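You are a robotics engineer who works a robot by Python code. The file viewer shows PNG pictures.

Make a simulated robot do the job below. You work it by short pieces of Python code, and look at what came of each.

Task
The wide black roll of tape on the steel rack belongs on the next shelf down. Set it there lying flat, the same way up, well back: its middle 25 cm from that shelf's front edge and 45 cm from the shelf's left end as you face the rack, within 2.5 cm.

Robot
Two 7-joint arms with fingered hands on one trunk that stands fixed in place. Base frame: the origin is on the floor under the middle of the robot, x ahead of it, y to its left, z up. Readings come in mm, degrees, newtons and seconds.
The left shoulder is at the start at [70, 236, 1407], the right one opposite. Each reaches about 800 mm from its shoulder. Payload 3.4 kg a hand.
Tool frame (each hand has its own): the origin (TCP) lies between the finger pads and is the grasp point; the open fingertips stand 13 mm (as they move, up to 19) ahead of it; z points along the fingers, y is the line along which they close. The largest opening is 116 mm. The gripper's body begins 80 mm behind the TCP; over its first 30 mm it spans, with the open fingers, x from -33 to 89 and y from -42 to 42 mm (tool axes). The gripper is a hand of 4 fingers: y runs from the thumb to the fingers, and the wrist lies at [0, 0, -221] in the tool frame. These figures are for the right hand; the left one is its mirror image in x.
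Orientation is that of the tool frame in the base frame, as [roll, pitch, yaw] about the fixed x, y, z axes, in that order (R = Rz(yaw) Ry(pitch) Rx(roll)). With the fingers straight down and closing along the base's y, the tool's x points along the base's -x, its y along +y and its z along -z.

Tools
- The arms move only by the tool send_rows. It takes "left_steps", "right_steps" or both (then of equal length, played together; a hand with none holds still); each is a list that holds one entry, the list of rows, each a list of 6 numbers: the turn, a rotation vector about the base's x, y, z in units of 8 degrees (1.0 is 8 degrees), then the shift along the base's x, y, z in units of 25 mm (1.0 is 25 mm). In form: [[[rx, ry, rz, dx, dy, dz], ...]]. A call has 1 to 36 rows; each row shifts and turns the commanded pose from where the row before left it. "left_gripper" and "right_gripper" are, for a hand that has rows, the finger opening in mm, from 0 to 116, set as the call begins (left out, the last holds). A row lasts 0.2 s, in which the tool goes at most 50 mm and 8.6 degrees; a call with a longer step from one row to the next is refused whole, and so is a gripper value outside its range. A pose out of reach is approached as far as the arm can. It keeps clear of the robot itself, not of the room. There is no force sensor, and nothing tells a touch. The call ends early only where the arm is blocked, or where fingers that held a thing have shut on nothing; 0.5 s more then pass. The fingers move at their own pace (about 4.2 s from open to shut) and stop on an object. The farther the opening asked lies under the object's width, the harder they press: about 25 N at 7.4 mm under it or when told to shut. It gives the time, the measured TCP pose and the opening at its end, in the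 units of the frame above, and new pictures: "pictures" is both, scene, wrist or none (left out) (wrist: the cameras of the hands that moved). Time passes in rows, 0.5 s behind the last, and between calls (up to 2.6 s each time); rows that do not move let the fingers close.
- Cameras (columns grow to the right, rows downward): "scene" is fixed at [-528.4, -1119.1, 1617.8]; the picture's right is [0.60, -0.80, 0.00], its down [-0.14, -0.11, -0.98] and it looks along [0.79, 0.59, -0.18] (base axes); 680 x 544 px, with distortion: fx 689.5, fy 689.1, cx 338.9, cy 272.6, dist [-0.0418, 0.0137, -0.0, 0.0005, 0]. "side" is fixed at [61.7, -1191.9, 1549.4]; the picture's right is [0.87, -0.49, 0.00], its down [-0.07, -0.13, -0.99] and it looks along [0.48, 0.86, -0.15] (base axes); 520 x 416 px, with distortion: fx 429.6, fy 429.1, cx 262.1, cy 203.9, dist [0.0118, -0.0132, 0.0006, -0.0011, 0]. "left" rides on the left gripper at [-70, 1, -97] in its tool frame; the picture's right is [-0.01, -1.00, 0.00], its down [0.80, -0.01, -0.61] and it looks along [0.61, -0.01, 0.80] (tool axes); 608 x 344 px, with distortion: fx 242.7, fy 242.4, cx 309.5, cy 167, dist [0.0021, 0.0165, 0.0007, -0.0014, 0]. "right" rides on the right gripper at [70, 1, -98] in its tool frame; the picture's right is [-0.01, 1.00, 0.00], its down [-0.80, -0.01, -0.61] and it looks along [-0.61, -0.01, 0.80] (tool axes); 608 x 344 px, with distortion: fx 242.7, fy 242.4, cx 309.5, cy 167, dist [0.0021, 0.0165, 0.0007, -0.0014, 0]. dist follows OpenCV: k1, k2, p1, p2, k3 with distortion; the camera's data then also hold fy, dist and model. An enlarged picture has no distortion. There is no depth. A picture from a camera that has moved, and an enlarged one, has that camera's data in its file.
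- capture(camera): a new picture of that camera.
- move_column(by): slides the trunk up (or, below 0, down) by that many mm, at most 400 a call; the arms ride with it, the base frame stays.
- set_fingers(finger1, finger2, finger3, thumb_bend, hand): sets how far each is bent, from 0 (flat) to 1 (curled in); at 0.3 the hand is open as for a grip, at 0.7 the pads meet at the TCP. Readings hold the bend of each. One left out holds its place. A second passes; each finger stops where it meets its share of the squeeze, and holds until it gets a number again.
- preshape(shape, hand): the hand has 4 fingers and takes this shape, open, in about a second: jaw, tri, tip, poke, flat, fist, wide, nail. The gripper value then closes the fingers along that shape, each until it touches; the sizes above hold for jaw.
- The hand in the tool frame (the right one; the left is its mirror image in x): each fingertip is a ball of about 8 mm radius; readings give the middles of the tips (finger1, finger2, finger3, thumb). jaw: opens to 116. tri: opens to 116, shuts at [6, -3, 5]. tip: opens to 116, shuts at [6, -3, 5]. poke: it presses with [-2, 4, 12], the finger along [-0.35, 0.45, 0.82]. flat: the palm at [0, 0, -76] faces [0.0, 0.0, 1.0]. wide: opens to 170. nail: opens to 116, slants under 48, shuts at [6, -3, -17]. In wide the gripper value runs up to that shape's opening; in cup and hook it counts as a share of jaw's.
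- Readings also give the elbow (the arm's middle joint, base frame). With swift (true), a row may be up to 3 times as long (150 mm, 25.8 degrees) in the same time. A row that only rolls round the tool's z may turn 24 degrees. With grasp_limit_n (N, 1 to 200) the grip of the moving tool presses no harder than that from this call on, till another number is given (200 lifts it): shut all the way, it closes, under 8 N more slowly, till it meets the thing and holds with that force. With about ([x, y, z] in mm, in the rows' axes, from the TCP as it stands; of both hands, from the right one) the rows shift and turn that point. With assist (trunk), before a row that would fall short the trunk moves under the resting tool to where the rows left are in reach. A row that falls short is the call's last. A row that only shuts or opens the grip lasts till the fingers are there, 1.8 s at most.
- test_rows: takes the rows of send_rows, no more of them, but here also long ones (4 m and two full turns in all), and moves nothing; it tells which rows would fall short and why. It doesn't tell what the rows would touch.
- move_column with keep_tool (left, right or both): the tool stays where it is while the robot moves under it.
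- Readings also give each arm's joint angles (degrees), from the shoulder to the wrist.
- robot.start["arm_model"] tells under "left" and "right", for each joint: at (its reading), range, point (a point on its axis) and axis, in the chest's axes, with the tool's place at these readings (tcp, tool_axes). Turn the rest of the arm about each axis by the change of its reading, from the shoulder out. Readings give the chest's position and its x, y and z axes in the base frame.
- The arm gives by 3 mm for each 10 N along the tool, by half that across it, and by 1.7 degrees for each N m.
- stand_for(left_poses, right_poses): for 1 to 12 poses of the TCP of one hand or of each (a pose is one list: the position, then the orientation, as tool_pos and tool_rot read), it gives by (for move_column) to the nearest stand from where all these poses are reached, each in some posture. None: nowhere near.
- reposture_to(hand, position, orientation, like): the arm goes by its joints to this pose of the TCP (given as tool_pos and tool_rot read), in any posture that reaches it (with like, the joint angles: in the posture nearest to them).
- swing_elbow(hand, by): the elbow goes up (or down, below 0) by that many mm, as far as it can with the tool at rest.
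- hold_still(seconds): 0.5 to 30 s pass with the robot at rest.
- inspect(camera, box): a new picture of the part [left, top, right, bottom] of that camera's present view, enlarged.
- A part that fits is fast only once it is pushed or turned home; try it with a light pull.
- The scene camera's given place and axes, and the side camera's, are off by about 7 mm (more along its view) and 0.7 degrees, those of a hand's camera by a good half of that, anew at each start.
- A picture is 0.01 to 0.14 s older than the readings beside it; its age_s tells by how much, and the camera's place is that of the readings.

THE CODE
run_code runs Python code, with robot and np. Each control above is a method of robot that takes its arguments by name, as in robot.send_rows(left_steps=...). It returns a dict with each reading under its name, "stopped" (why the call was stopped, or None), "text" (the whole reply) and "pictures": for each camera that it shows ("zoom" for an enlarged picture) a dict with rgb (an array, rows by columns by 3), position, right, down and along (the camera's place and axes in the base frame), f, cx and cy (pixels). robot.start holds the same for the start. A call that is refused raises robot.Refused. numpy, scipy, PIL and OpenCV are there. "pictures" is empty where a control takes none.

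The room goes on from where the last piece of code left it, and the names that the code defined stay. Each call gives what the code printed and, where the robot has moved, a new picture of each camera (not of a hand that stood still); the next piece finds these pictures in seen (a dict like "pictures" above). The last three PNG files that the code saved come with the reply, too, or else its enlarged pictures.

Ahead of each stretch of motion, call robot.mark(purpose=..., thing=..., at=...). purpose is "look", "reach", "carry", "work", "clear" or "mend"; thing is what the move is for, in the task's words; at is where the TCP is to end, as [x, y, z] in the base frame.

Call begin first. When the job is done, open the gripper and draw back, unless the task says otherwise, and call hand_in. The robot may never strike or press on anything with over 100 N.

Request:
begin()

```text
The code runs in /workdir/runs/start0.
time_s: 0.0
left_tool_pos: [348.9, -10.1, 1565.7]
left_tool_rot: [-180.0, -0.1, -179.9]
left_width: 116.0
left_shape: jaw
left_bend: [0.3, 0.3, 0.3, 0.3]
left_fingertips: [[-18.4, 65.9, 4.6], [18.7, 66.1, 6.2], [19.0, -66.4, 4.7], [-19.3, -66.4, 3.9]]
left_joint angles: [147.5, 3.9, -95.9, 59.7, -36.7, 115.1, -24.6]
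left_elbow: [216.6, 228.7, 1639.6]
right_tool_pos: [283.2, -300.1, 1564.1]
right_tool_rot: [179.8, 0.0, -179.9]
right_width: 115.7
right_shape: jaw
right_bend: [0.3, 0.3, 0.3, 0.3]
right_fingertips: [[18.6, 65.3, 4.9], [-19.0, 66.4, 4.9], [-18.4, -66.0, 4.6], [19.2, -65.8, 5.3]]
right_joint angles: [15.8, 144.5, 22.8, 93.0, -26.9, 115.2, 112.5]
right_elbow: [33.5, -385.1, 1633.7]
trunk travel left (down, up): [-914.0, 26.0]
chest position: [1.5, -2.1, 1407.4]
chest axes: [[1.0, 0.0, -0.0015], [0.0, 1.0, 0.0011], [0.0015, -0.0011, 1.0]]
at 0 s; pictures: scene, right, left, side
```

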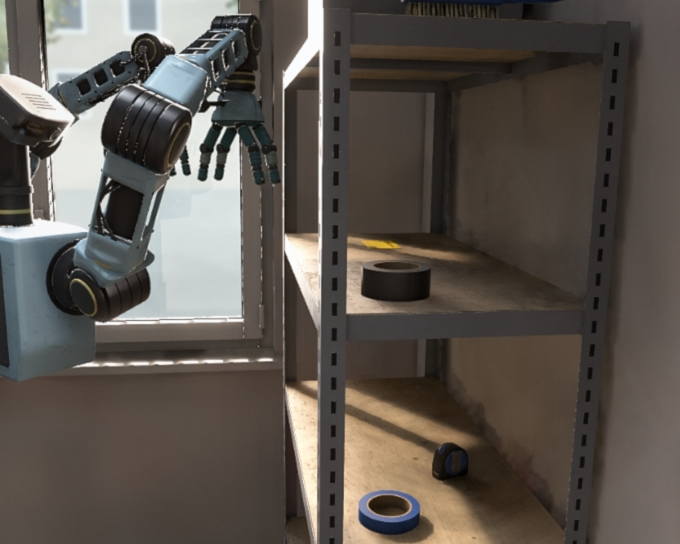

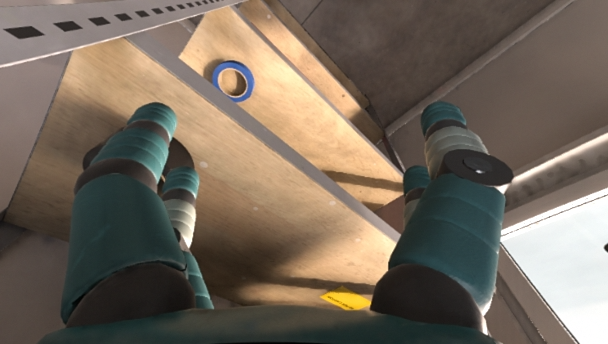

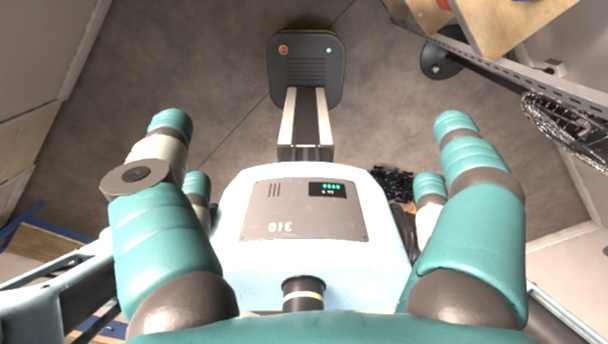

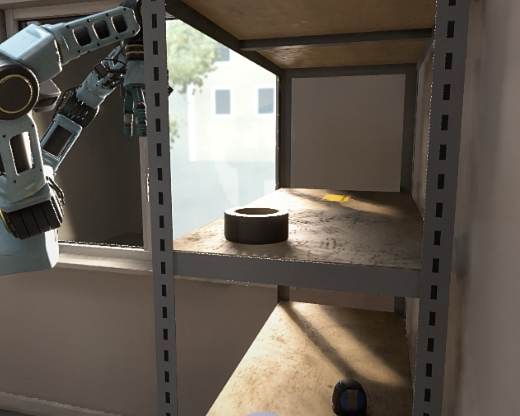

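```python
import json
print(robot.start.keys())
print(json.dumps(robot.start['arm_model'],default=str)[:5000])
for k,p in robot.start['pictures'].items():
    print(k,{a:(b if a!='rgb' else b.shape) for a,b in p.items()})
from PIL import Image
for k in ['scene','side','right']:
    im=Image.fromarray(robot.start['pictures'][k]['rgb']); im=im.resize((im.width*2,im.height*2),Image.LANCZOS); im.save(k+'2.png')
```

```text
dict_keys(['stopped', 'text', 'time_s', 'left_tool_pos', 'left_tool_rot', 'left_width', 'left_shape', 'left_bend', 'left_fingertips', 'left_joint angles', 'left_elbow', 'right_tool_pos', 'right_tool_rot', 'right_width', 'right_shape', 'right_bend', 'right_fingertips', 'right_joint angles', 'right_elbow', 'trunk travel left (down, up)', 'chest position', 'chest axes', 'pictures', 'arm_model'])
{"left": {"at": [147.48, 3.88, -95.95, 59.7, -36.68, 115.13, -24.61], "range": [[-66.0, 170.0], [-23.0, 147.0], [-147.0, 147.0], [2.0, 144.0], [-164.0, 164.0], [-115.0, 115.0], [-172.0, 172.0]], "point": [[67.8, 170.8, 0.0], [67.8, 237.7, -0.1], [111.7, 243.3, 69.0], [217.7, 228.0, 230.3], [265.8, 164.2, 292.6], [343.5, -5.5, 380.7], [343.6, -5.6, 325.7]], "axis": [[0.0, -1.0, 0.0011], [-0.844, 0.0006, 0.5363], [-0.535, -0.0686, -0.842], [0.8357, 0.1028, -0.5394], [-0.3766, 0.8221, -0.4269], [0.9089, 0.4169, 0.001], [-0.0019, 0.0018, 1.0]], "slides": [false, false, false, false, false, false, false], "tcp": [343.9, -5.9, 159.2], "tool_axes": [[-1.0, -0.0005, -0.0019], [-0.0005, 1.0, -0.0018], [0.0019, -0.0018, -1.0]]}, "right": {"at": [15.81, 144.47, 22.79, 93.0, -26.94, 115.16, 112.47], "range": [[-66.0, 170.0], [-23.0, 147.0], [-147.0, 147.0], [2.0, 144.0], [-164.0, 164.0], [-115.0, 115.0], [-172.0, 172.0]], "point": [[67.8, -167.6, 0.4], [67.8, -234.5, 0.5], [49.5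, -282.1, 64.7], [30.5, -384.1, 228.1], [106.5, -366.7, 292.7], [278.9, -295.3, 380.9], [279.1, -295.4, 325.9]], "axis": [[0.0, -1.0, 0.0011], [-0.9617, -0.0003, -0.274], [-0.223, -0.5802, 0.7834], [-0.5193, 0.7508, 0.4082], [0.8355, 0.3457, 0.427], [-0.3817, 0.9243, -0.0016], [0.0026, -0.0007, -1.0]], "slides": [false, false, false, false, false, false, false], "tcp": [279.5, -295.5, 159.5], "tool_axes": [[-1.0, 0.0006, -0.0026], [0.0006, 1.0, -0.0007], [0.0026, -0.0007, -1.0]]}}
scene {'position': array([ -528.4, -1119.1,  1617.8]), 'right': array([ 0.6012, -0.7991,  0.    ]), 'down': array([-0.145 , -0.1091, -0.9834]), 'along': array([ 0.7858,  0.5913, -0.1815]), 'f': 689.5, 'cx': 338.9, 'cy': 272.6, 'fy': 689.1, 'dist': array([-0.0418,  0.0137, -0.    ,  0.0005,  0.    ]), 'model': 'radial', 'age_s': 0.043, 'rgb': (544, 680, 3)}
right {'position': array([ 214.9, -299.7, 1661.3]), 'right': array([8.8e-03, 1.0e+00, 3.0e-04]), 'down': array([ 0.7943, -0.0071,  0.6074]), 'along': array([ 0.6074, -0.005 , -0.7944]), 'f': 242.7, 'cx': 309.5, 'cy': 167.0, 'fy': 242.4, 'dist': array([ 0.0021,  0.0165,  0.0007, -0.0014,  0.    ]), 'model': 'radial', 'age_s': 0.028, 'rgb': (344, 608, 3)}
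left {'position': array([ 418.7,   -8.7, 1661. ]), 'right': array([ 9.7e-03, -1.0e+00, -8.0e-04]), 'down': array([-0.7944, -0.0082,  0.6072]), 'along': array([-0.6072, -0.0053, -0.7946]), 'f': 242.7, 'cx': 309.5, 'cy': 167.0, 'fy': 242.4, 'dist': array([ 0.0021,  0.0165,  0.0007, -0.0014,  0.    ]), 'model': 'radial', 'age_s': 0.038, 'rgb': (344, 608, 3)}
side {'position': array([   61.7, -1191.9,  1549.4]), 'right': array([ 0.8744, -0.4853,  0.    ]), 'down': array([-0.0733, -0.1321, -0.9885]), 'along': array([ 0.4797,  0.8643, -0.1511]), 'f': 429.6, 'cx': 262.1, 'cy': 203.9, 'fy': 429.1, 'dist': array([ 0.0118, -0.0132,  0.0006, -0.0011,  0.    ]), 'model': 'radial', 'age_s': 0.064, 'rgb': (416, 520, 3)}
at 0 s; pictures: scene2.png, side2.png, right2.png
```

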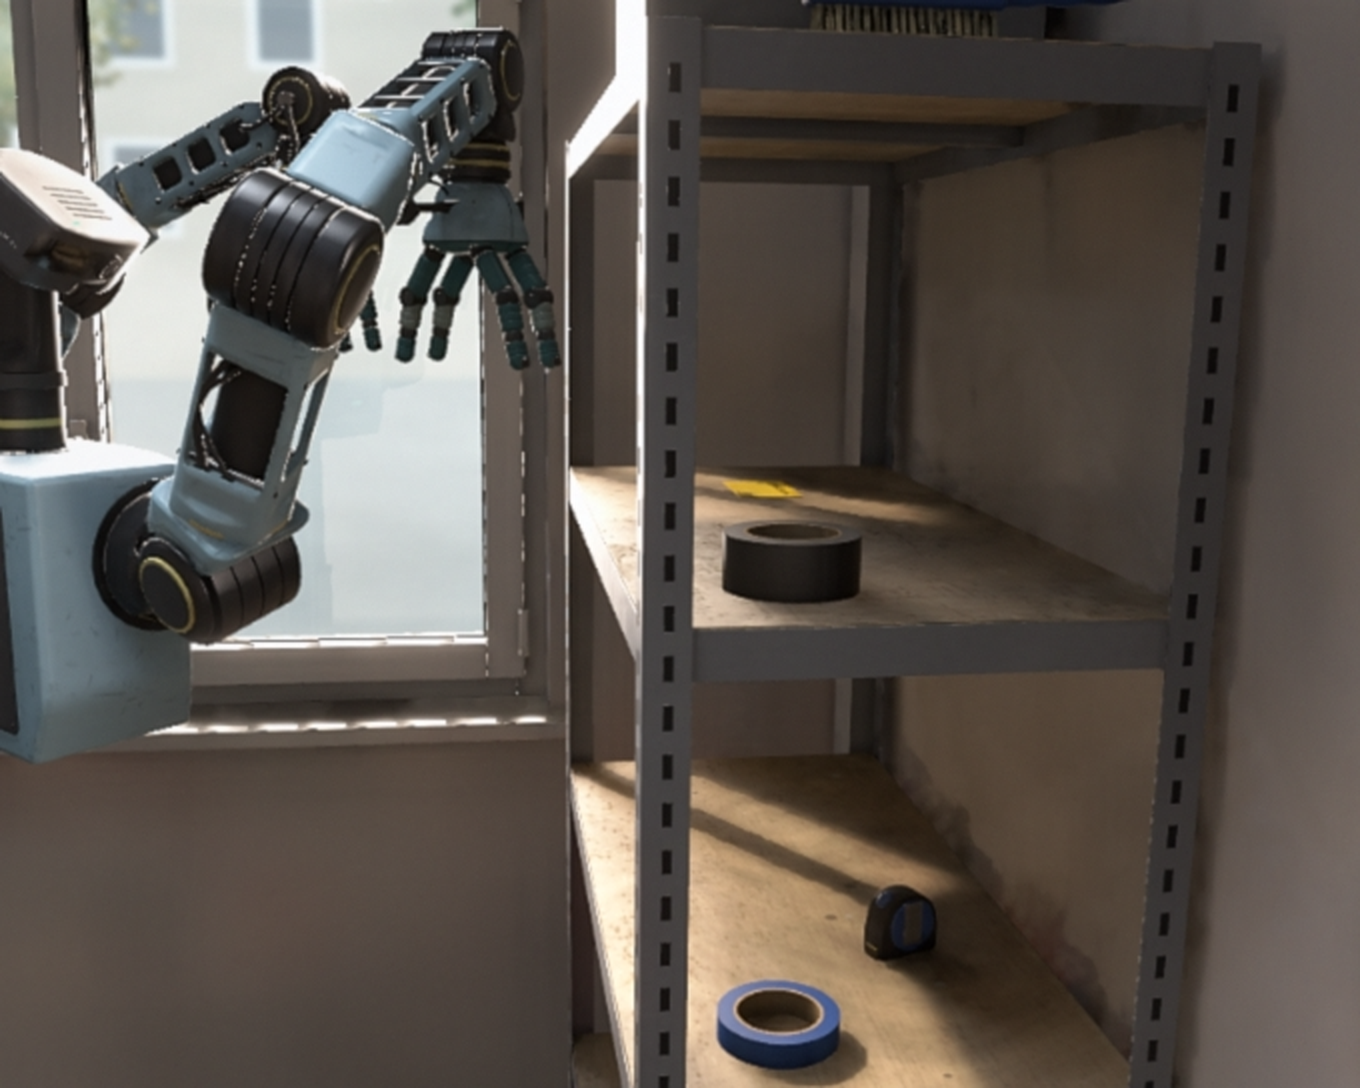

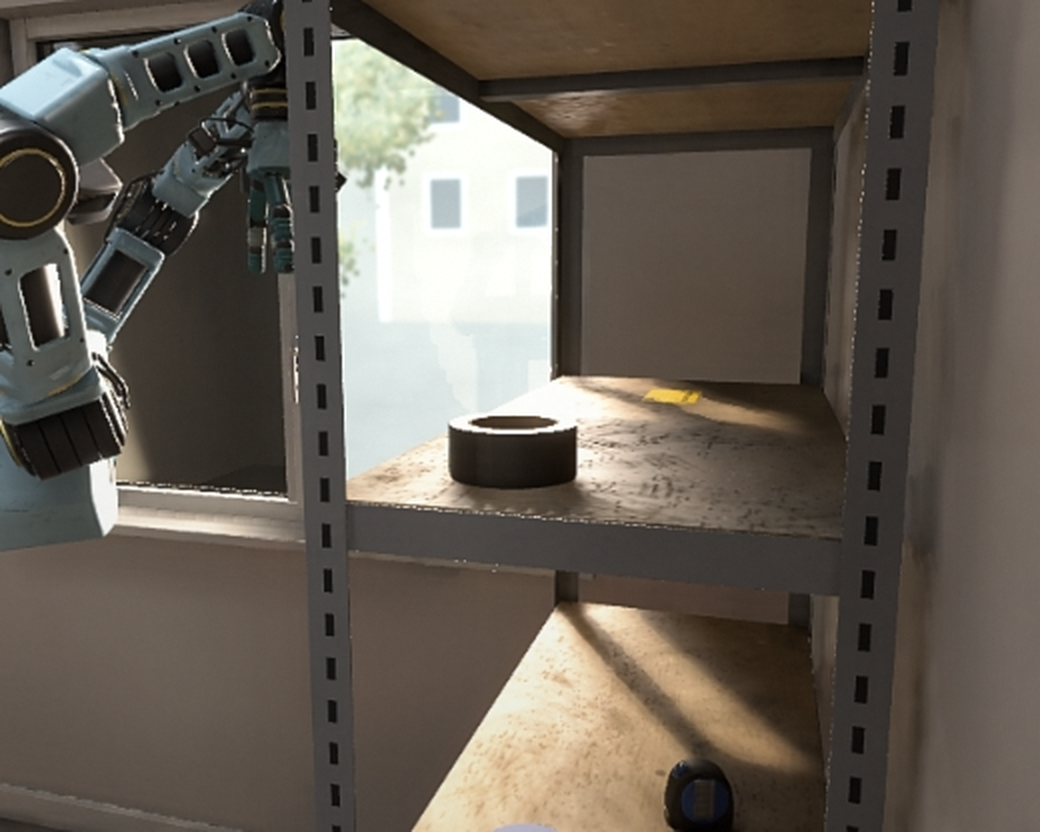

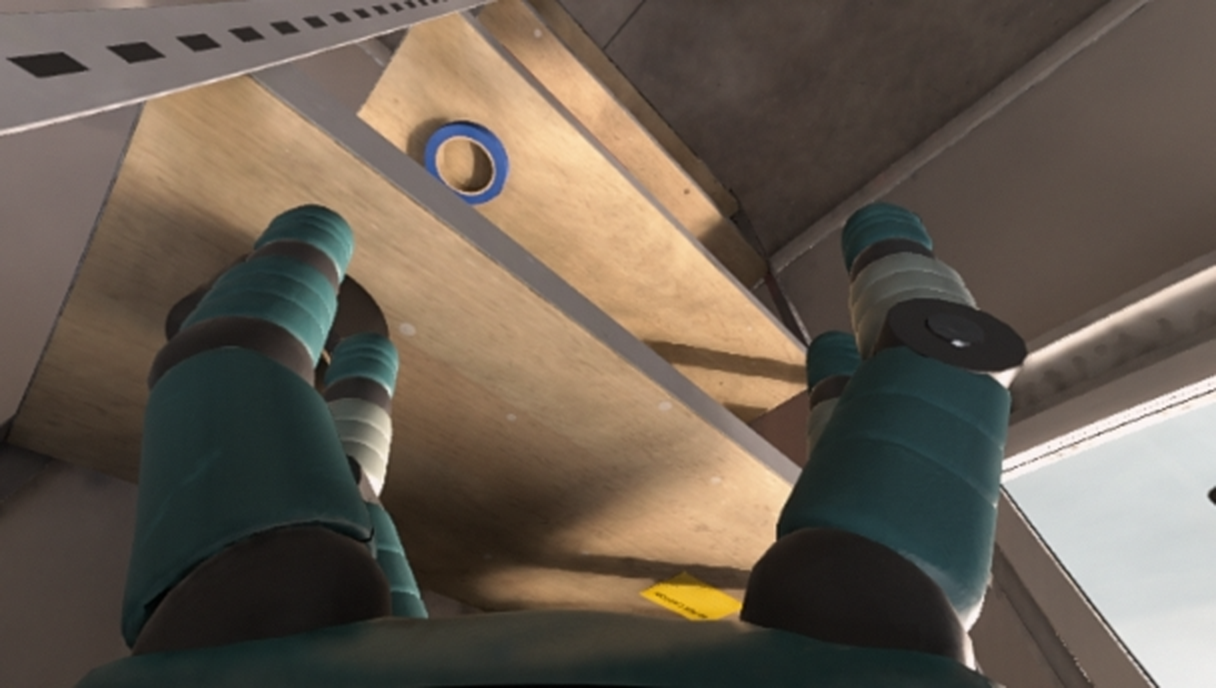

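```python
import cv2
P0=robot.start['pictures']
def proj(p,X):
    X=np.atleast_2d(np.array(X,float))-p['position']
    x=X@p['right']/(X@p['along']); y=X@p['down']/(X@p['along'])
    d=p.get('dist',None)
    if d is not None:
        k1,k2,p1,p2,k3=d; r2=x*x+y*y; s=1+k1*r2+k2*r2**2+k3*r2**3
        x,y=x*s+2*p1*x*y+p2*(r2+2*x*x), y*s+p1*(r2+2*y*y)+2*p2*x*y
    return np.c_[x*p['f']+p['cx'],y*p.get('fy',p['f'])+p['cy']]
def ray(p,uv):
    K=np.array([[p['f'],0,p['cx']],[0,p.get('fy',p['f']),p['cy']],[0,0,1.]])
    d=p.get('dist',None)
    x,y=cv2.undistortPoints(np.array([[uv]],float),K,None if d is None else np.array(d,float)).ravel()
    v=x*p['right']+y*p['down']+p['along']; return v/np.linalg.norm(v)
def tri(obs):
    A=np.zeros((3,3));b=np.zeros(3)
    for p,uv in obs:
        v=ray(p,uv);M=np.eye(3)-np.outer(v,v);A+=M;b+=M@p['position']
    X=np.linalg.solve(A,b)
    return X,[np.round(np.linalg.norm(np.cross(X-p['position'],ray(p,uv))),1) for p,uv in obs]
def onz(p,uv,z):
    v=ray(p,uv);return p['position']+v*(z-p['position'][2])/v[2]
Z={}
def zoom(name,cam,box,gain=1):
    r=robot.inspect(camera=cam,box=box);p=r['pictures']['zoom'];Z[name]=p
    a=p['rgb'].astype(float)/255
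    Image.fromarray((a**(1/gain)*255).astype(np.uint8)).save(name+'.png')
    print(name,{a:(b if a!='rgb' else b.shape) for a,b in p.items()})
zoom('sc_roll','scene',[330,225,450,335],1.4)
zoom('sd_roll','side',[205,180,305,260],1.4)
zoom('sc_far','scene',[270,190,470,400],1.4)
```

```text
sc_roll {'position': array([ -528.4, -1119.1,  1617.8]), 'right': array([ 0.6012, -0.7991,  0.    ]), 'down': array([-0.145 , -0.1091, -0.9834]), 'along': array([ 0.7858,  0.5913, -0.1815]), 'f': 3411.9, 'cx': 86.7, 'cy': 235.8, 'age_s': 0.043, 'rgb': (545, 680, 3)}
sd_roll {'position': array([   61.7, -1191.9,  1549.4]), 'right': array([ 0.8744, -0.4853,  0.    ]), 'down': array([-0.0733, -0.1321, -0.9885]), 'along': array([ 0.4797,  0.8643, -0.1511]), 'f': 2235.4, 'cx': 296.8, 'cy': 124.7, 'age_s': 0.064, 'rgb': (417, 520, 3)}
sc_far {'position': array([ -528.4, -1119.1,  1617.8]), 'right': array([ 0.6012, -0.7991,  0.    ]), 'down': array([-0.145 , -0.1091, -0.9834]), 'along': array([ 0.7858,  0.5913, -0.1815]), 'f': 1784.9, 'cx': 259.2, 'cy': 214.3, 'age_s': 0.043, 'rgb': (545, 680, 3)}
at 0 s; pictures: sc_roll.png, sd_roll.png, sc_far.png
```

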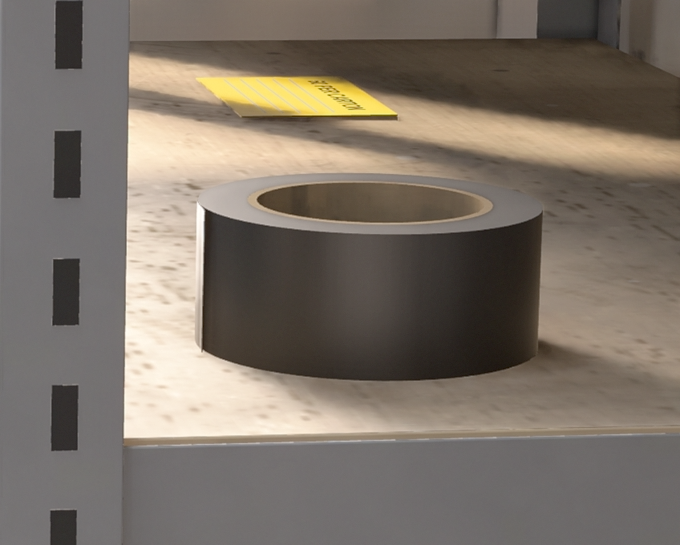

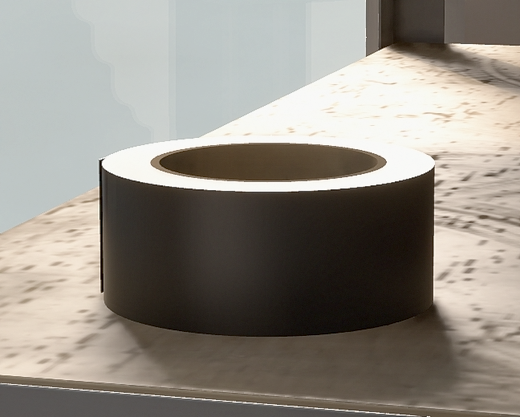

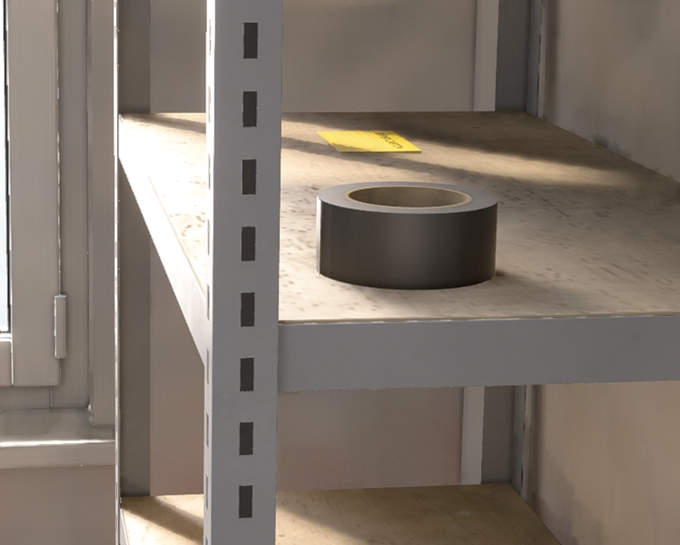

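```python
zoom('sc_a','scene',[275,210,385,298],1.4)
zoom('sc_b','scene',[370,200,480,288],1.4)
zoom('sc_c','scene',[275,345,385,433],1.4)
```

```text
sc_a {'position': array([ -528.4, -1119.1,  1617.8]), 'right': array([ 0.6012, -0.7991,  0.    ]), 'down': array([-0.145 , -0.1091, -0.9834]), 'along': array([ 0.7858,  0.5913, -0.1815]), 'f': 4257.9, 'cx': 395.1, 'cy': 387.6, 'age_s': 0.043, 'rgb': (545, 680, 3)}
sc_b {'position': array([ -528.4, -1119.1,  1617.8]), 'right': array([ 0.6012, -0.7991,  0.    ]), 'down': array([-0.145 , -0.1091, -0.9834]), 'along': array([ 0.7858,  0.5913, -0.1815]), 'f': 4254.8, 'cx': -192.2, 'cy': 449.5, 'age_s': 0.043, 'rgb': (545, 680, 3)}
sc_c {'position': array([ -528.4, -1119.1,  1617.8]), 'right': array([ 0.6012, -0.7991,  0.    ]), 'down': array([-0.145 , -0.1091, -0.9834]), 'along': array([ 0.7858,  0.5913, -0.1815]), 'f': 4251.6, 'cx': 395.0, 'cy': -447.2, 'age_s': 0.043, 'rgb': (545, 680, 3)}
at 0 s; pictures: sc_a.png, sc_b.png, sc_c.png
```

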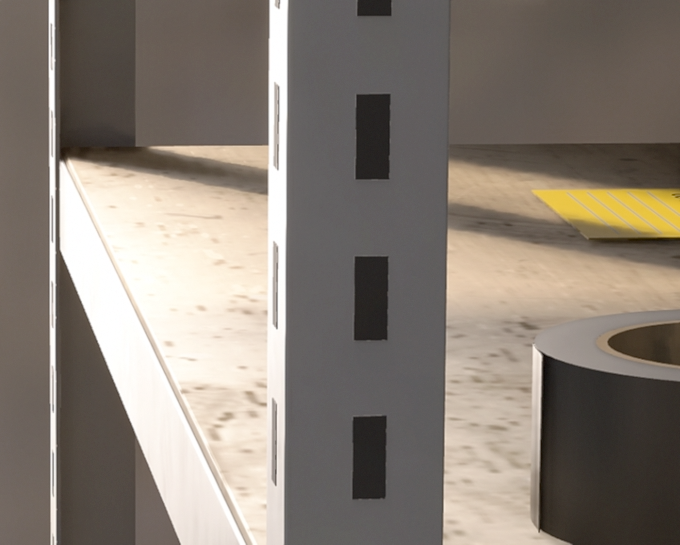

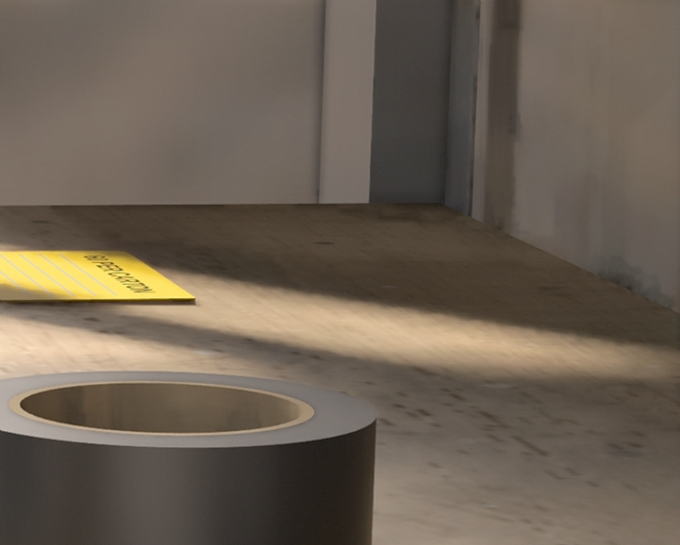

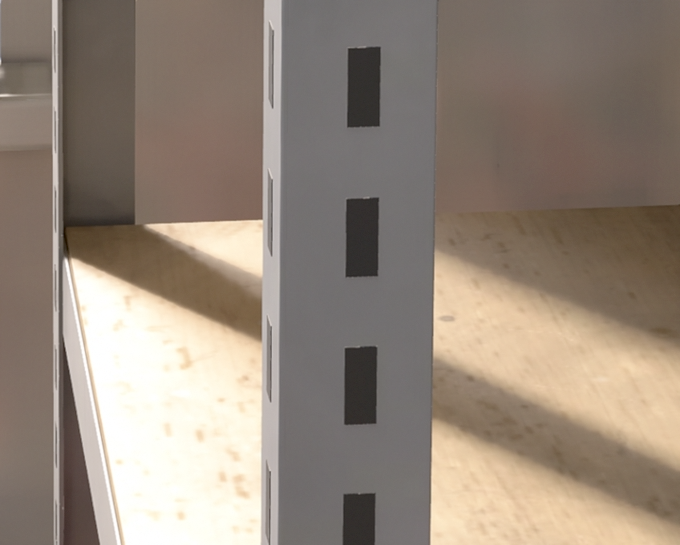

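```python
zoom('sc_d','scene',[385,345,495,433],1.6)
zoom('sd_a','side',[262,160,362,240],1.3)
zoom('sd_b','side',[340,160,440,240],1.5)
```

```text
sc_d {'position': array([ -528.4, -1119.1,  1617.8]), 'right': array([ 0.6012, -0.7991,  0.    ]), 'down': array([-0.145 , -0.1091, -0.9834]), 'along': array([ 0.7858,  0.5913, -0.1815]), 'f': 4239.0, 'cx': -283.6, 'cy': -445.7, 'age_s': 0.043, 'rgb': (545, 680, 3)}
sd_a {'position': array([   61.7, -1191.9,  1549.4]), 'right': array([ 0.8744, -0.4853,  0.    ]), 'down': array([-0.0733, -0.1321, -0.9885]), 'along': array([ 0.4797,  0.8643, -0.1511]), 'f': 2233.6, 'cx': 0.3, 'cy': 228.8, 'age_s': 0.064, 'rgb': (417, 520, 3)}
sd_b {'position': array([   61.7, -1191.9,  1549.4]), 'right': array([ 0.8744, -0.4853,  0.    ]), 'down': array([-0.0733, -0.1321, -0.9885]), 'along': array([ 0.4797,  0.8643, -0.1511]), 'f': 2235.4, 'cx': -405.3, 'cy': 228.8, 'age_s': 0.064, 'rgb': (417, 520, 3)}
at 0 s; pictures: sc_d.png, sd_a.png, sd_b.png
```

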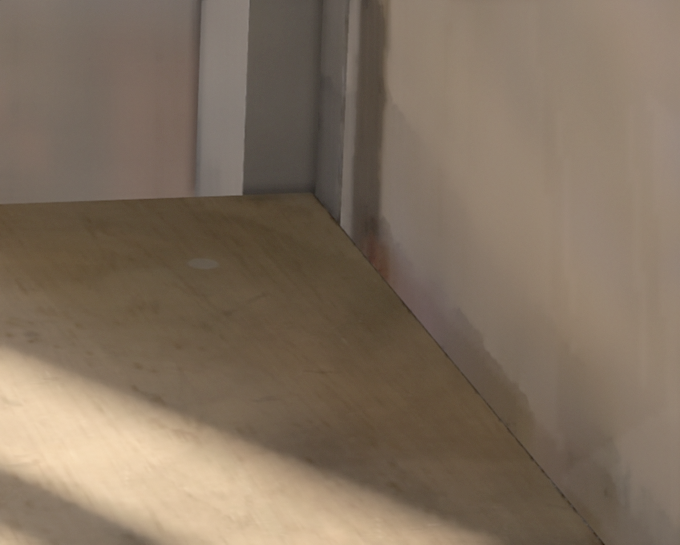

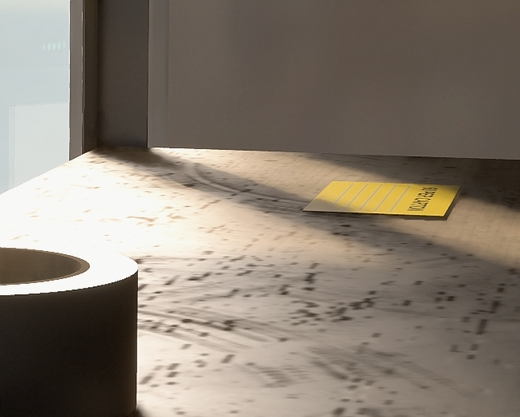

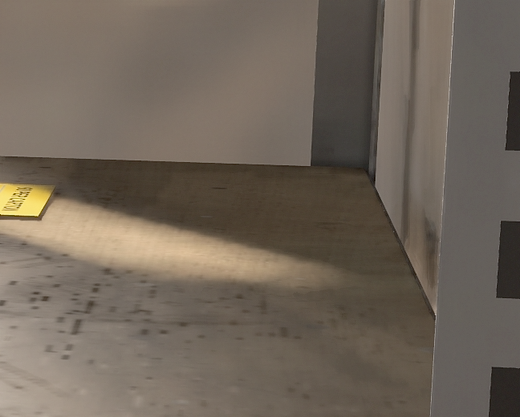

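```python
zoom('sd_c','side',[240,270,340,350],1.3)
zoom('sd_d','side',[340,270,440,350],1.6)
zoom('sd_e','side',[290,336,390,416],1.6)
```

```text
sd_c {'position': array([   61.7, -1191.9,  1549.4]), 'right': array([ 0.8744, -0.4853,  0.    ]), 'down': array([-0.0733, -0.1321, -0.9885]), 'along': array([ 0.4797,  0.8643, -0.1511]), 'f': 2235.4, 'cx': 114.7, 'cy': -343.5, 'age_s': 0.064, 'rgb': (417, 520, 3)}
sd_d {'position': array([   61.7, -1191.9,  1549.4]), 'right': array([ 0.8744, -0.4853,  0.    ]), 'down': array([-0.0733, -0.1321, -0.9885]), 'along': array([ 0.4797,  0.8643, -0.1511]), 'f': 2235.4, 'cx': -405.3, 'cy': -343.2, 'age_s': 0.064, 'rgb': (417, 520, 3)}
sd_e {'position': array([   61.7, -1191.9,  1549.4]), 'right': array([ 0.8744, -0.4853,  0.    ]), 'down': array([-0.0733, -0.1321, -0.9885]), 'along': array([ 0.4797,  0.8643, -0.1511]), 'f': 2235.4, 'cx': -145.1, 'cy': -685.8, 'age_s': 0.064, 'rgb': (417, 520, 3)}
at 0 s; pictures: sd_c.png, sd_d.png, sd_e.png
```

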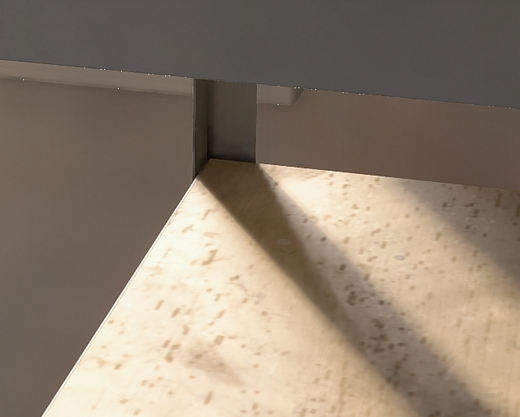

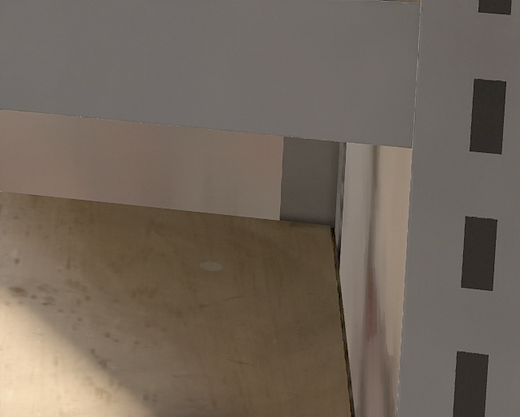

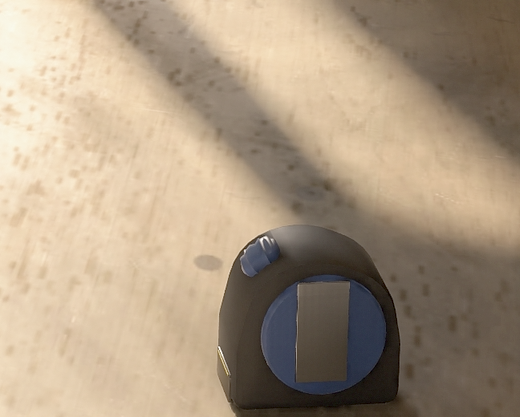

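```python
zoom('sc_e','scene',[385,415,495,503],1.6)
zoom('sc_f','scene',[295,456,425,544],1.4)
zoom('sc_g','scene',[520,270,630,358],1.6)
```

```text
sc_e {'position': array([ -528.4, -1119.1,  1617.8]), 'right': array([ 0.6012, -0.7991,  0.    ]), 'down': array([-0.145 , -0.1091, -0.9834]), 'along': array([ 0.7858,  0.5913, -0.1815]), 'f': 4210.1, 'cx': -280.7, 'cy': -871.6, 'age_s': 0.043, 'rgb': (545, 680, 3)}
sc_f {'position': array([ -528.4, -1119.1,  1617.8]), 'right': array([ 0.6012, -0.7991,  0.    ]), 'down': array([-0.145 , -0.1091, -0.9834]), 'along': array([ 0.7858,  0.5913, -0.1815]), 'f': 3583.4, 'cx': 229.8, 'cy': -902.5, 'age_s': 0.043, 'rgb': (545, 680, 3)}
sc_g {'position': array([ -528.4, -1119.1,  1617.8]), 'right': array([ 0.6012, -0.7991,  0.    ]), 'down': array([-0.145 , -0.1091, -0.9834]), 'along': array([ 0.7858,  0.5913, -0.1815]), 'f': 4201.6, 'cx': -1106.5, 'cy': 18.2, 'age_s': 0.043, 'rgb': (545, 680, 3)}
at 0 s; pictures: sc_e.png, sc_f.png, sc_g.png
```

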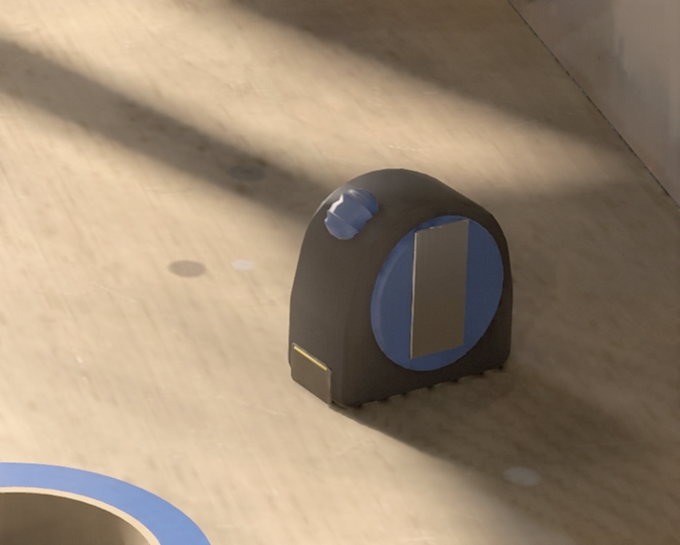

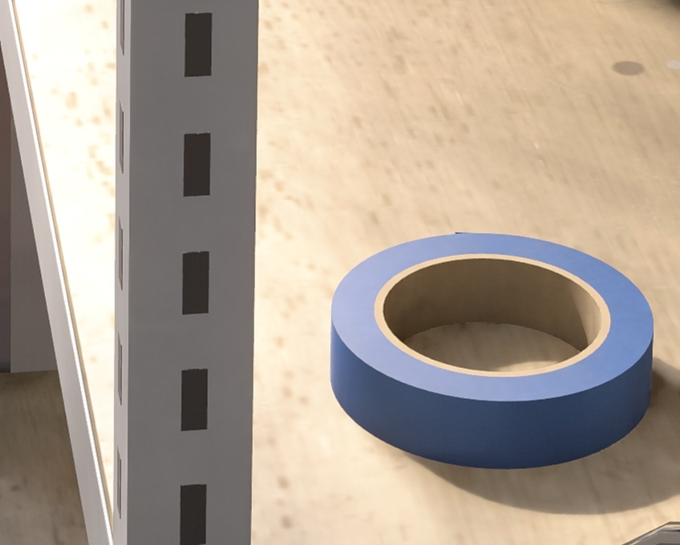

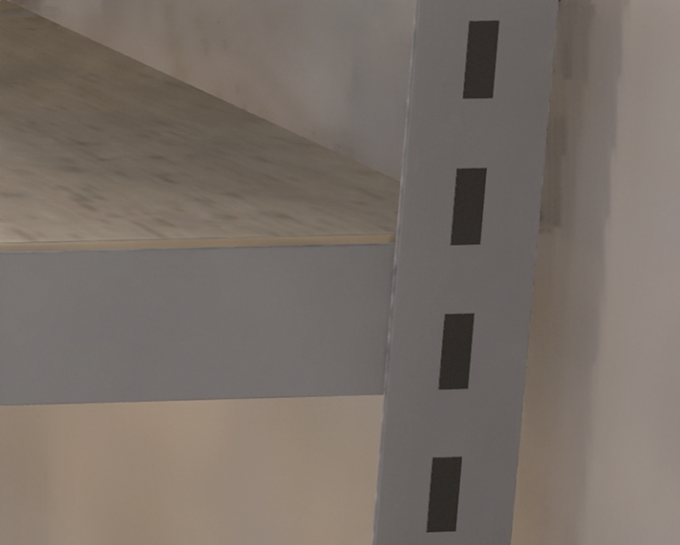

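```python
zoom('sc_h','scene',[290,275,400,363],1.4)
zoom('sd_g','side',[370,235,470,315],1.6)
zoom('sd_h','side',[130,215,230,295],1.4)
```

```text
sc_h {'position': array([ -528.4, -1119.1,  1617.8]), 'right': array([ 0.6012, -0.7991,  0.    ]), 'down': array([-0.145 , -0.1091, -0.9834]), 'along': array([ 0.7858,  0.5913, -0.1815]), 'f': 4257.9, 'cx': 302.5, 'cy': -14.3, 'age_s': 0.043, 'rgb': (545, 680, 3)}
sd_g {'position': array([   61.7, -1191.9,  1549.4]), 'right': array([ 0.8744, -0.4853,  0.    ]), 'down': array([-0.0733, -0.1321, -0.9885]), 'along': array([ 0.4797,  0.8643, -0.1511]), 'f': 2235.4, 'cx': -561.0, 'cy': -161.3, 'age_s': 0.064, 'rgb': (417, 520, 3)}
sd_h {'position': array([   61.7, -1191.9,  1549.4]), 'right': array([ 0.8744, -0.4853,  0.    ]), 'down': array([-0.0733, -0.1321, -0.9885]), 'along': array([ 0.4797,  0.8643, -0.1511]), 'f': 2239.0, 'cx': 687.0, 'cy': -57.6, 'age_s': 0.064, 'rgb': (417, 520, 3)}
at 0 s; pictures: sc_h.png, sd_g.png, sd_h.png
```

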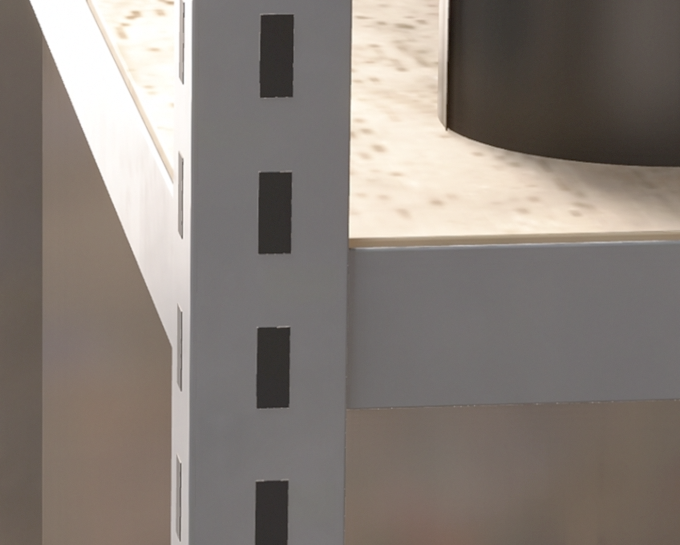

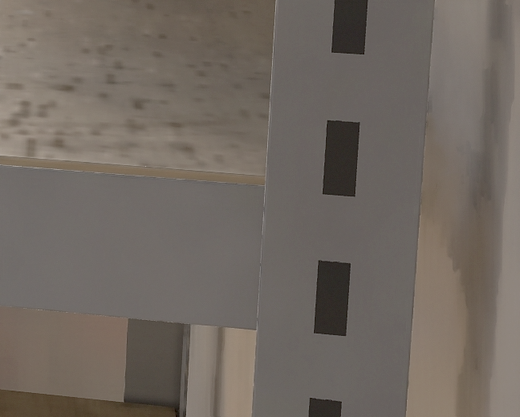

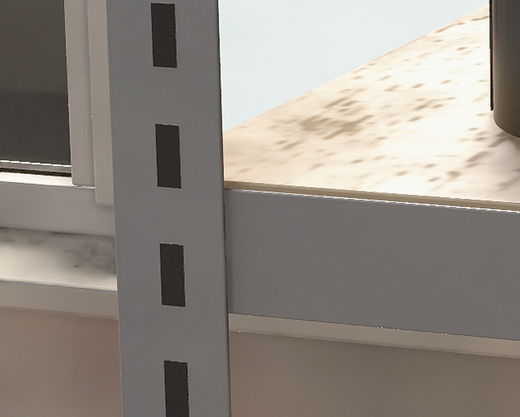

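```python
zoom('sc_hand','scene',[160,100,290,204],1.4)
zoom('sd_hand','side',[90,70,190,150],1.6)
im=Image.fromarray(P0['left']['rgb']); im=im.resize((im.width*2,im.height*2),Image.LANCZOS); im.save('left2.png')
```

```text
sc_hand {'position': array([ -528.4, -1119.1,  1617.8]), 'right': array([ 0.6012, -0.7991,  0.    ]), 'down': array([-0.145 , -0.1091, -0.9834]), 'along': array([ 0.7858,  0.5913, -0.1815]), 'f': 3578.9, 'cx': 933.8, 'cy': 901.5, 'age_s': 0.043, 'rgb': (545, 680, 3)}
sd_hand {'position': array([   61.7, -1191.9,  1549.4]), 'right': array([ 0.8744, -0.4853,  0.    ]), 'down': array([-0.0733, -0.1321, -0.9885]), 'along': array([ 0.4797,  0.8643, -0.1511]), 'f': 2240.5, 'cx': 895.1, 'cy': 698.0, 'age_s': 0.064, 'rgb': (417, 520, 3)}
at 0 s; pictures: sc_hand.png, sd_hand.png, left2.png
```

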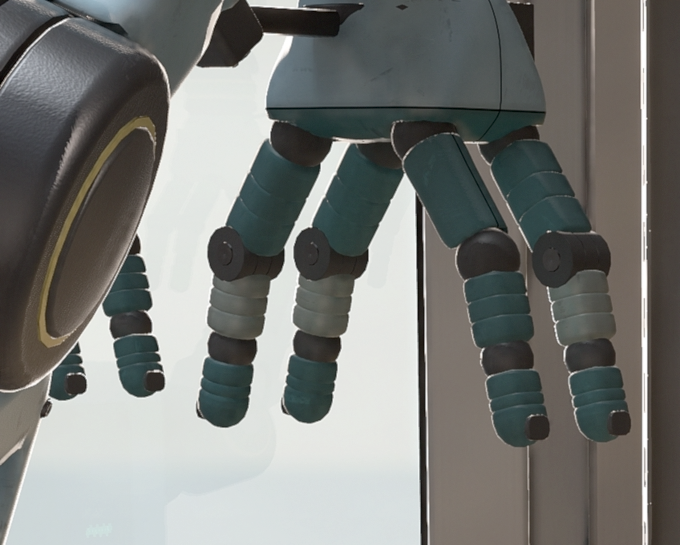

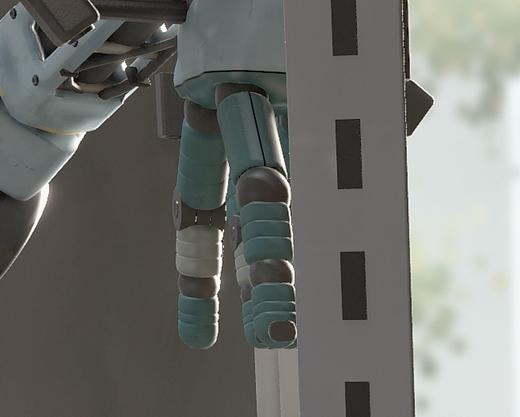

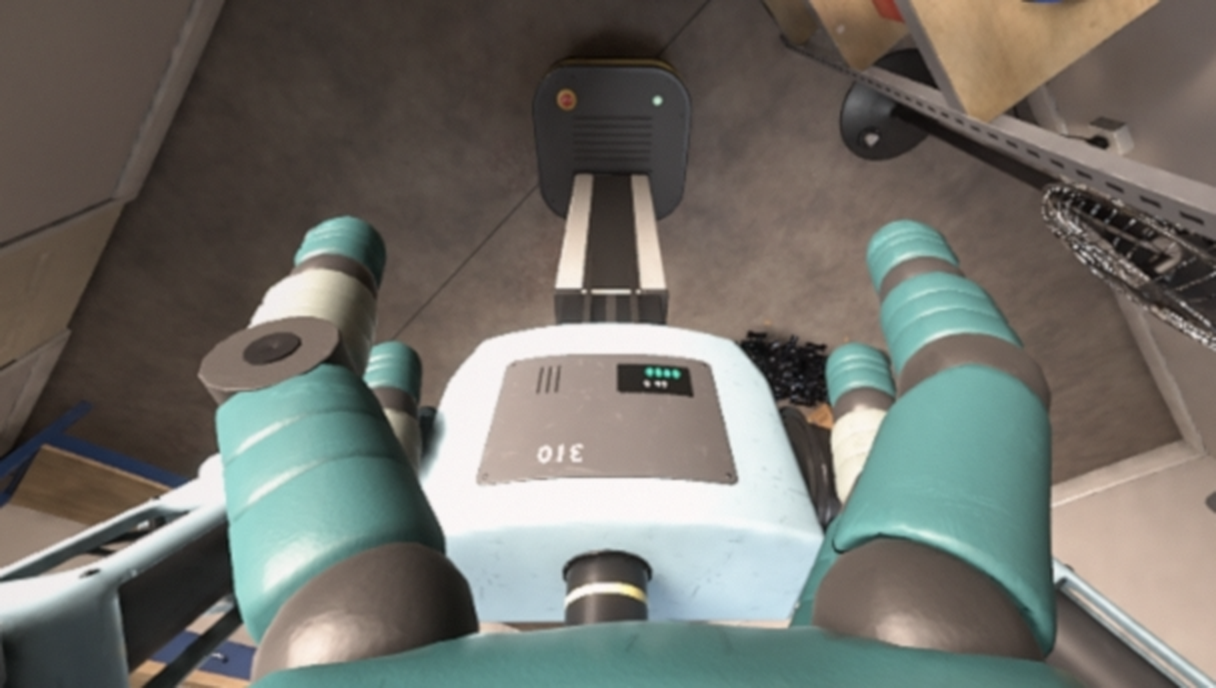

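```python
zoom('r_a','right',[110,0,290,110],1.2)
zoom('r_b','right',[270,140,450,250],1.2)
zoom('r_c','right',[270,220,430,320],1.2)
```

```text
r_a {'position': array([ 214.9, -299.7, 1661.3]), 'right': array([8.8e-03, 1.0e+00, 3.0e-04]), 'down': array([ 0.7943, -0.0071,  0.6074]), 'along': array([ 0.6074, -0.005 , -0.7944]), 'f': 761.9, 'cx': 643.3, 'cy': 523.0, 'age_s': 0.028, 'rgb': (346, 608, 3)}
r_b {'position': array([ 214.9, -299.7, 1661.3]), 'right': array([8.8e-03, 1.0e+00, 3.0e-04]), 'down': array([ 0.7943, -0.0071,  0.6074]), 'along': array([ 0.6074, -0.005 , -0.7944]), 'f': 761.9, 'cx': 145.3, 'cy': 84.9, 'age_s': 0.028, 'rgb': (346, 608, 3)}
r_c {'position': array([ 214.9, -299.7, 1661.3]), 'right': array([8.8e-03, 1.0e+00, 3.0e-04]), 'down': array([ 0.7943, -0.0071,  0.6074]), 'along': array([ 0.6074, -0.005 , -0.7944]), 'f': 842.6, 'cx': 163.3, 'cy': -183.9, 'age_s': 0.028, 'rgb': (346, 608, 3)}
at 0 s; pictures: r_a.png, r_b.png, r_c.png
```

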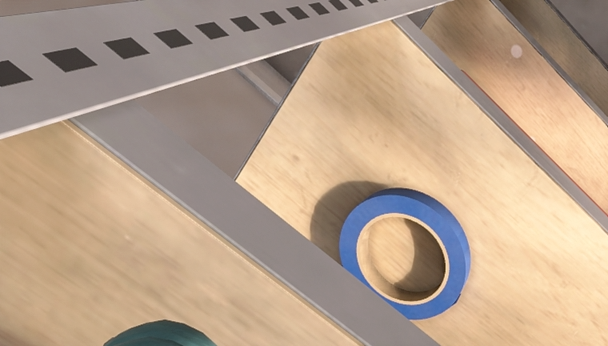

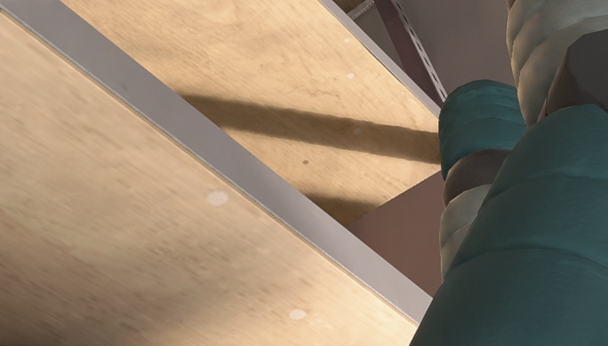

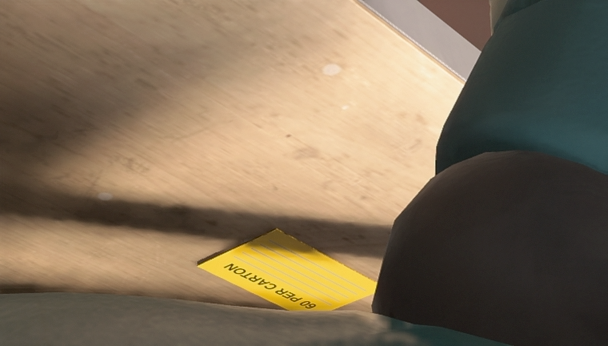

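```python
from scipy.spatial.transform import Rotation as Rot
np.set_printoptions(precision=1,suppress=True)
pts={
'U_fl':[('sc_a',(64,147)),('sd_a',(98,147))],
'U_bl':[('sc_b',(441,203)),('sd_b',(366,169))],
'L_fl':[('sc_c',(66,226)),('sd_c',(211,158))],
'L_bl':[('sc_d',(312,193)),('sd_d',(330,225))],
'spot1':[('sc_d',(204,264)),('sd_d',(211,266))],
'spot2':[('sc_e',(187,268.5)),('sd_e',(207.5,262.5))],
'tm_tl':[('sc_e',(415,231)),('sd_e',(298,283))],
'tm_tr':[('sc_e',(469,220)),('sd_e',(350,281))],
'tm_bl':[('sc_e',(411,359)),('sd_e',(296,382))],
'card1':[('sc_roll',(240,117)),('sd_a',(303,210)),('r_c',(277,228))],
'card2':[('sc_b',(195,299)),('sd_a',(444,216)),('r_c',(197,266))],
'rolltop':[('sc_roll',(370,204)),('sd_roll',(268.5,163))],
'slotA':[('sc_h',(275,213)),('sd_h',(168,156))],
'slotB':[('sc_g',(468.5,206.5)),('sd_g',(341,158.5))],
'blue':[('sc_f',(492,315)),('r_a',(403,258))],
}
for k,o in pts.items():
    print(k,*tri([(Z[n],uv) for n,uv in o]))
def Rm(r): return Rot.from_euler('xyz',r,degrees=True).as_matrix()
s=robot.start
for h in ['right','left']:
    T=np.array(s[h+'_fingertips'])@Rm(s[h+'_tool_rot']).T+s[h+'_tool_pos']
    print(h,T,proj(Z['sc_hand'],T),proj(Z['sd_hand'],T),proj(P0[h],T)*2)
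```

```text
U_fl [ 858.5  105.3 1378.8] [np.float64(5.2), np.float64(5.2)]
U_bl [1176.  -195.8 1374.9] [np.float64(2.7), np.float64(2.7)]
L_fl [868.6 119.7 954.5] [np.float64(5.6), np.float64(5.6)]
L_bl [1180.7 -188.2  950.9] [np.float64(2.9), np.float64(2.9)]
spot1 [1063.9 -197.9  951.2] [np.float64(3.2), np.float64(3.2)]
spot2 [ 682.8 -416.   948.2] [np.float64(2.9), np.float64(2.9)]
tm_tl [ 645.  -523.7 1007.6] [np.float64(2.3), np.float64(2.3)]
tm_tr [ 665.6 -532.6 1006.7] [np.float64(1.9), np.float64(1.9)]
tm_bl [ 645.8 -523.4  961.9] [np.float64(2.4), np.float64(2.4)]
card1 [ 781.8 -226.7 1379.3] [np.float64(4.0), np.float64(2.9), np.float64(1.4)]
card2 [ 835.  -279.9 1379.1] [np.float64(3.5), np.float64(2.7), np.float64(1.1)]
rolltop [ 422.6 -521.6 1420.8] [np.float64(1.2), np.float64(1.2)]
slotA [ 248.  -526.9 1381.6] [np.float64(1.5), np.float64(1.5)]
slotB [ 540.2 -813.8 1378.5] [np.float64(0.6), np.float64(0.6)]
blue [ 433.4 -511.3  985. ] [np.float64(2.9), np.float64(2.9)]
right [[ 264.5 -234.8 1559.4]
 [ 302.1 -233.7 1559.4]
 [ 301.7 -366.1 1559.3]
 [ 264.1 -365.9 1558.6]] [[222.2 424.8]
 [305.7 420.1]
 [602.1 433.3]
 [517.8 440.9]] [[198.  330.9]
 [289.  331.4]
 [378.1 328.5]
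 [275.6 329.9]] [[905.4 233.5]
 [861.6 359.2]
 [380.7 361.1]
 [331.8 234.7]]
left [[ 367.2   55.8 1561.1]
 [ 330.1   56.  1559.5]
 [ 330.   -76.5 1561. ]
 [ 368.3  -76.5 1561.8]] [[ -83.6  387.7]
 [-162.9  394.8]
 [  61.9  399.9]
 [ 143.3  394.3]] [[275.2 334. ]
 [205.9 336.5]
 [265.3 331.4]
 [343.3 330.3]] [[331.7 244.6]
 [381.2 364. ]
 [862.4 371.5]
 [917.  247.2]]
at 0 s; pictures: none, as the robot has not moved
```

```python
zoom('r_f1','right',[370,90,500,200],1.5)
zoom('r_f2','right',[100,90,230,200],1.5)
zoom('r_d','right',[0,30,200,240],1.3)
```

```text
r_f1 {'position': array([ 214.9, -299.7, 1661.3]), 'right': array([0., 1., 0.]), 'down': array([ 0.8, -0. ,  0.6]), 'along': array([ 0.6, -0. , -0.8]), 'f': 761.4, 'cx': -88.6, 'cy': 241.9, 'age_s': 0.028, 'rgb': (346, 608, 3)}
r_f2 {'position': array([ 214.9, -299.7, 1661.3]), 'right': array([0., 1., 0.]), 'down': array([ 0.8, -0. ,  0.6]), 'along': array([ 0.6, -0. , -0.8]), 'f': 763.0, 'cx': 753.4, 'cy': 242.0, 'age_s': 0.028, 'rgb': (346, 608, 3)}
r_d {'position': array([ 214.9, -299.7, 1661.3]), 'right': array([0., 1., 0.]), 'down': array([ 0.8, -0. ,  0.6]), 'along': array([ 0.6, -0. , -0.8]), 'f': 400.7, 'cx': 512.7, 'cy': 225.3, 'age_s': 0.028, 'rgb': (346, 608, 3)}
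at 0 s; pictures: r_f1.png, r_f2.png, r_d.png
```

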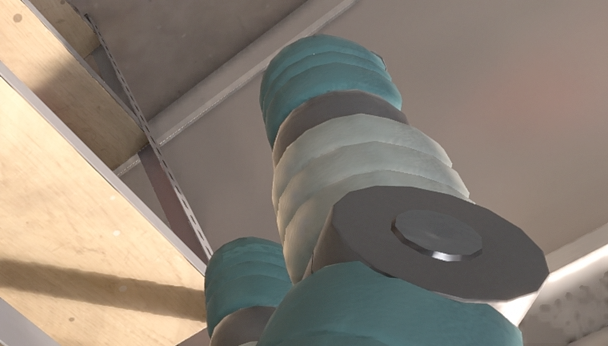

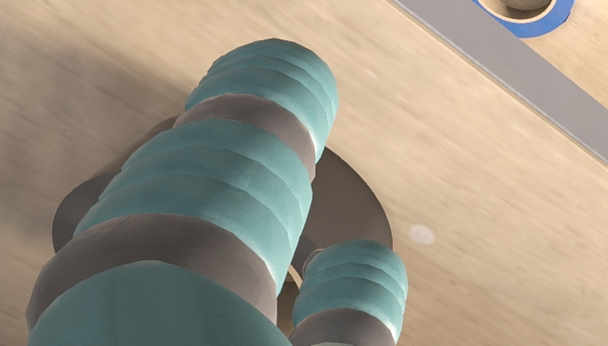

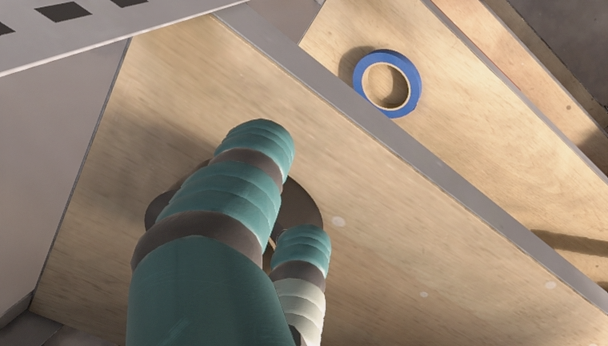

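```python
zoom('sc_top','scene',[270,0,640,200],1.5)
zoom('sd_top','side',[150,0,450,140],1.5)
zoom('l_a','left',[380,0,608,130],1.3)
```

```text
sc_top {'position': array([ -528.4, -1119.1,  1617.8]), 'right': array([ 0.6, -0.8,  0. ]), 'down': array([-0.1, -0.1, -1. ]), 'along': array([ 0.8,  0.6, -0.2]), 'f': 1252.8, 'cx': 126.0, 'cy': 506.1, 'age_s': 0.043, 'rgb': (545, 680, 3)}
sd_top {'position': array([   61.7, -1191.9,  1549.4]), 'right': array([ 0.9, -0.5,  0. ]), 'down': array([-0.1, -0.1, -1. ]), 'along': array([ 0.5,  0.9, -0.2]), 'f': 745.2, 'cx': 194.0, 'cy': 369.6, 'age_s': 0.064, 'rgb': (417, 520, 3)}
l_a {'position': array([ 418.7,   -8.7, 1661. ]), 'right': array([ 0., -1., -0.]), 'down': array([-0.8, -0. ,  0.6]), 'along': array([-0.6, -0. , -0.8]), 'f': 642.6, 'cx': -172.2, 'cy': 440.9, 'age_s': 0.038, 'rgb': (346, 608, 3)}
at 0 s; pictures: sc_top.png, sd_top.png, l_a.png
```

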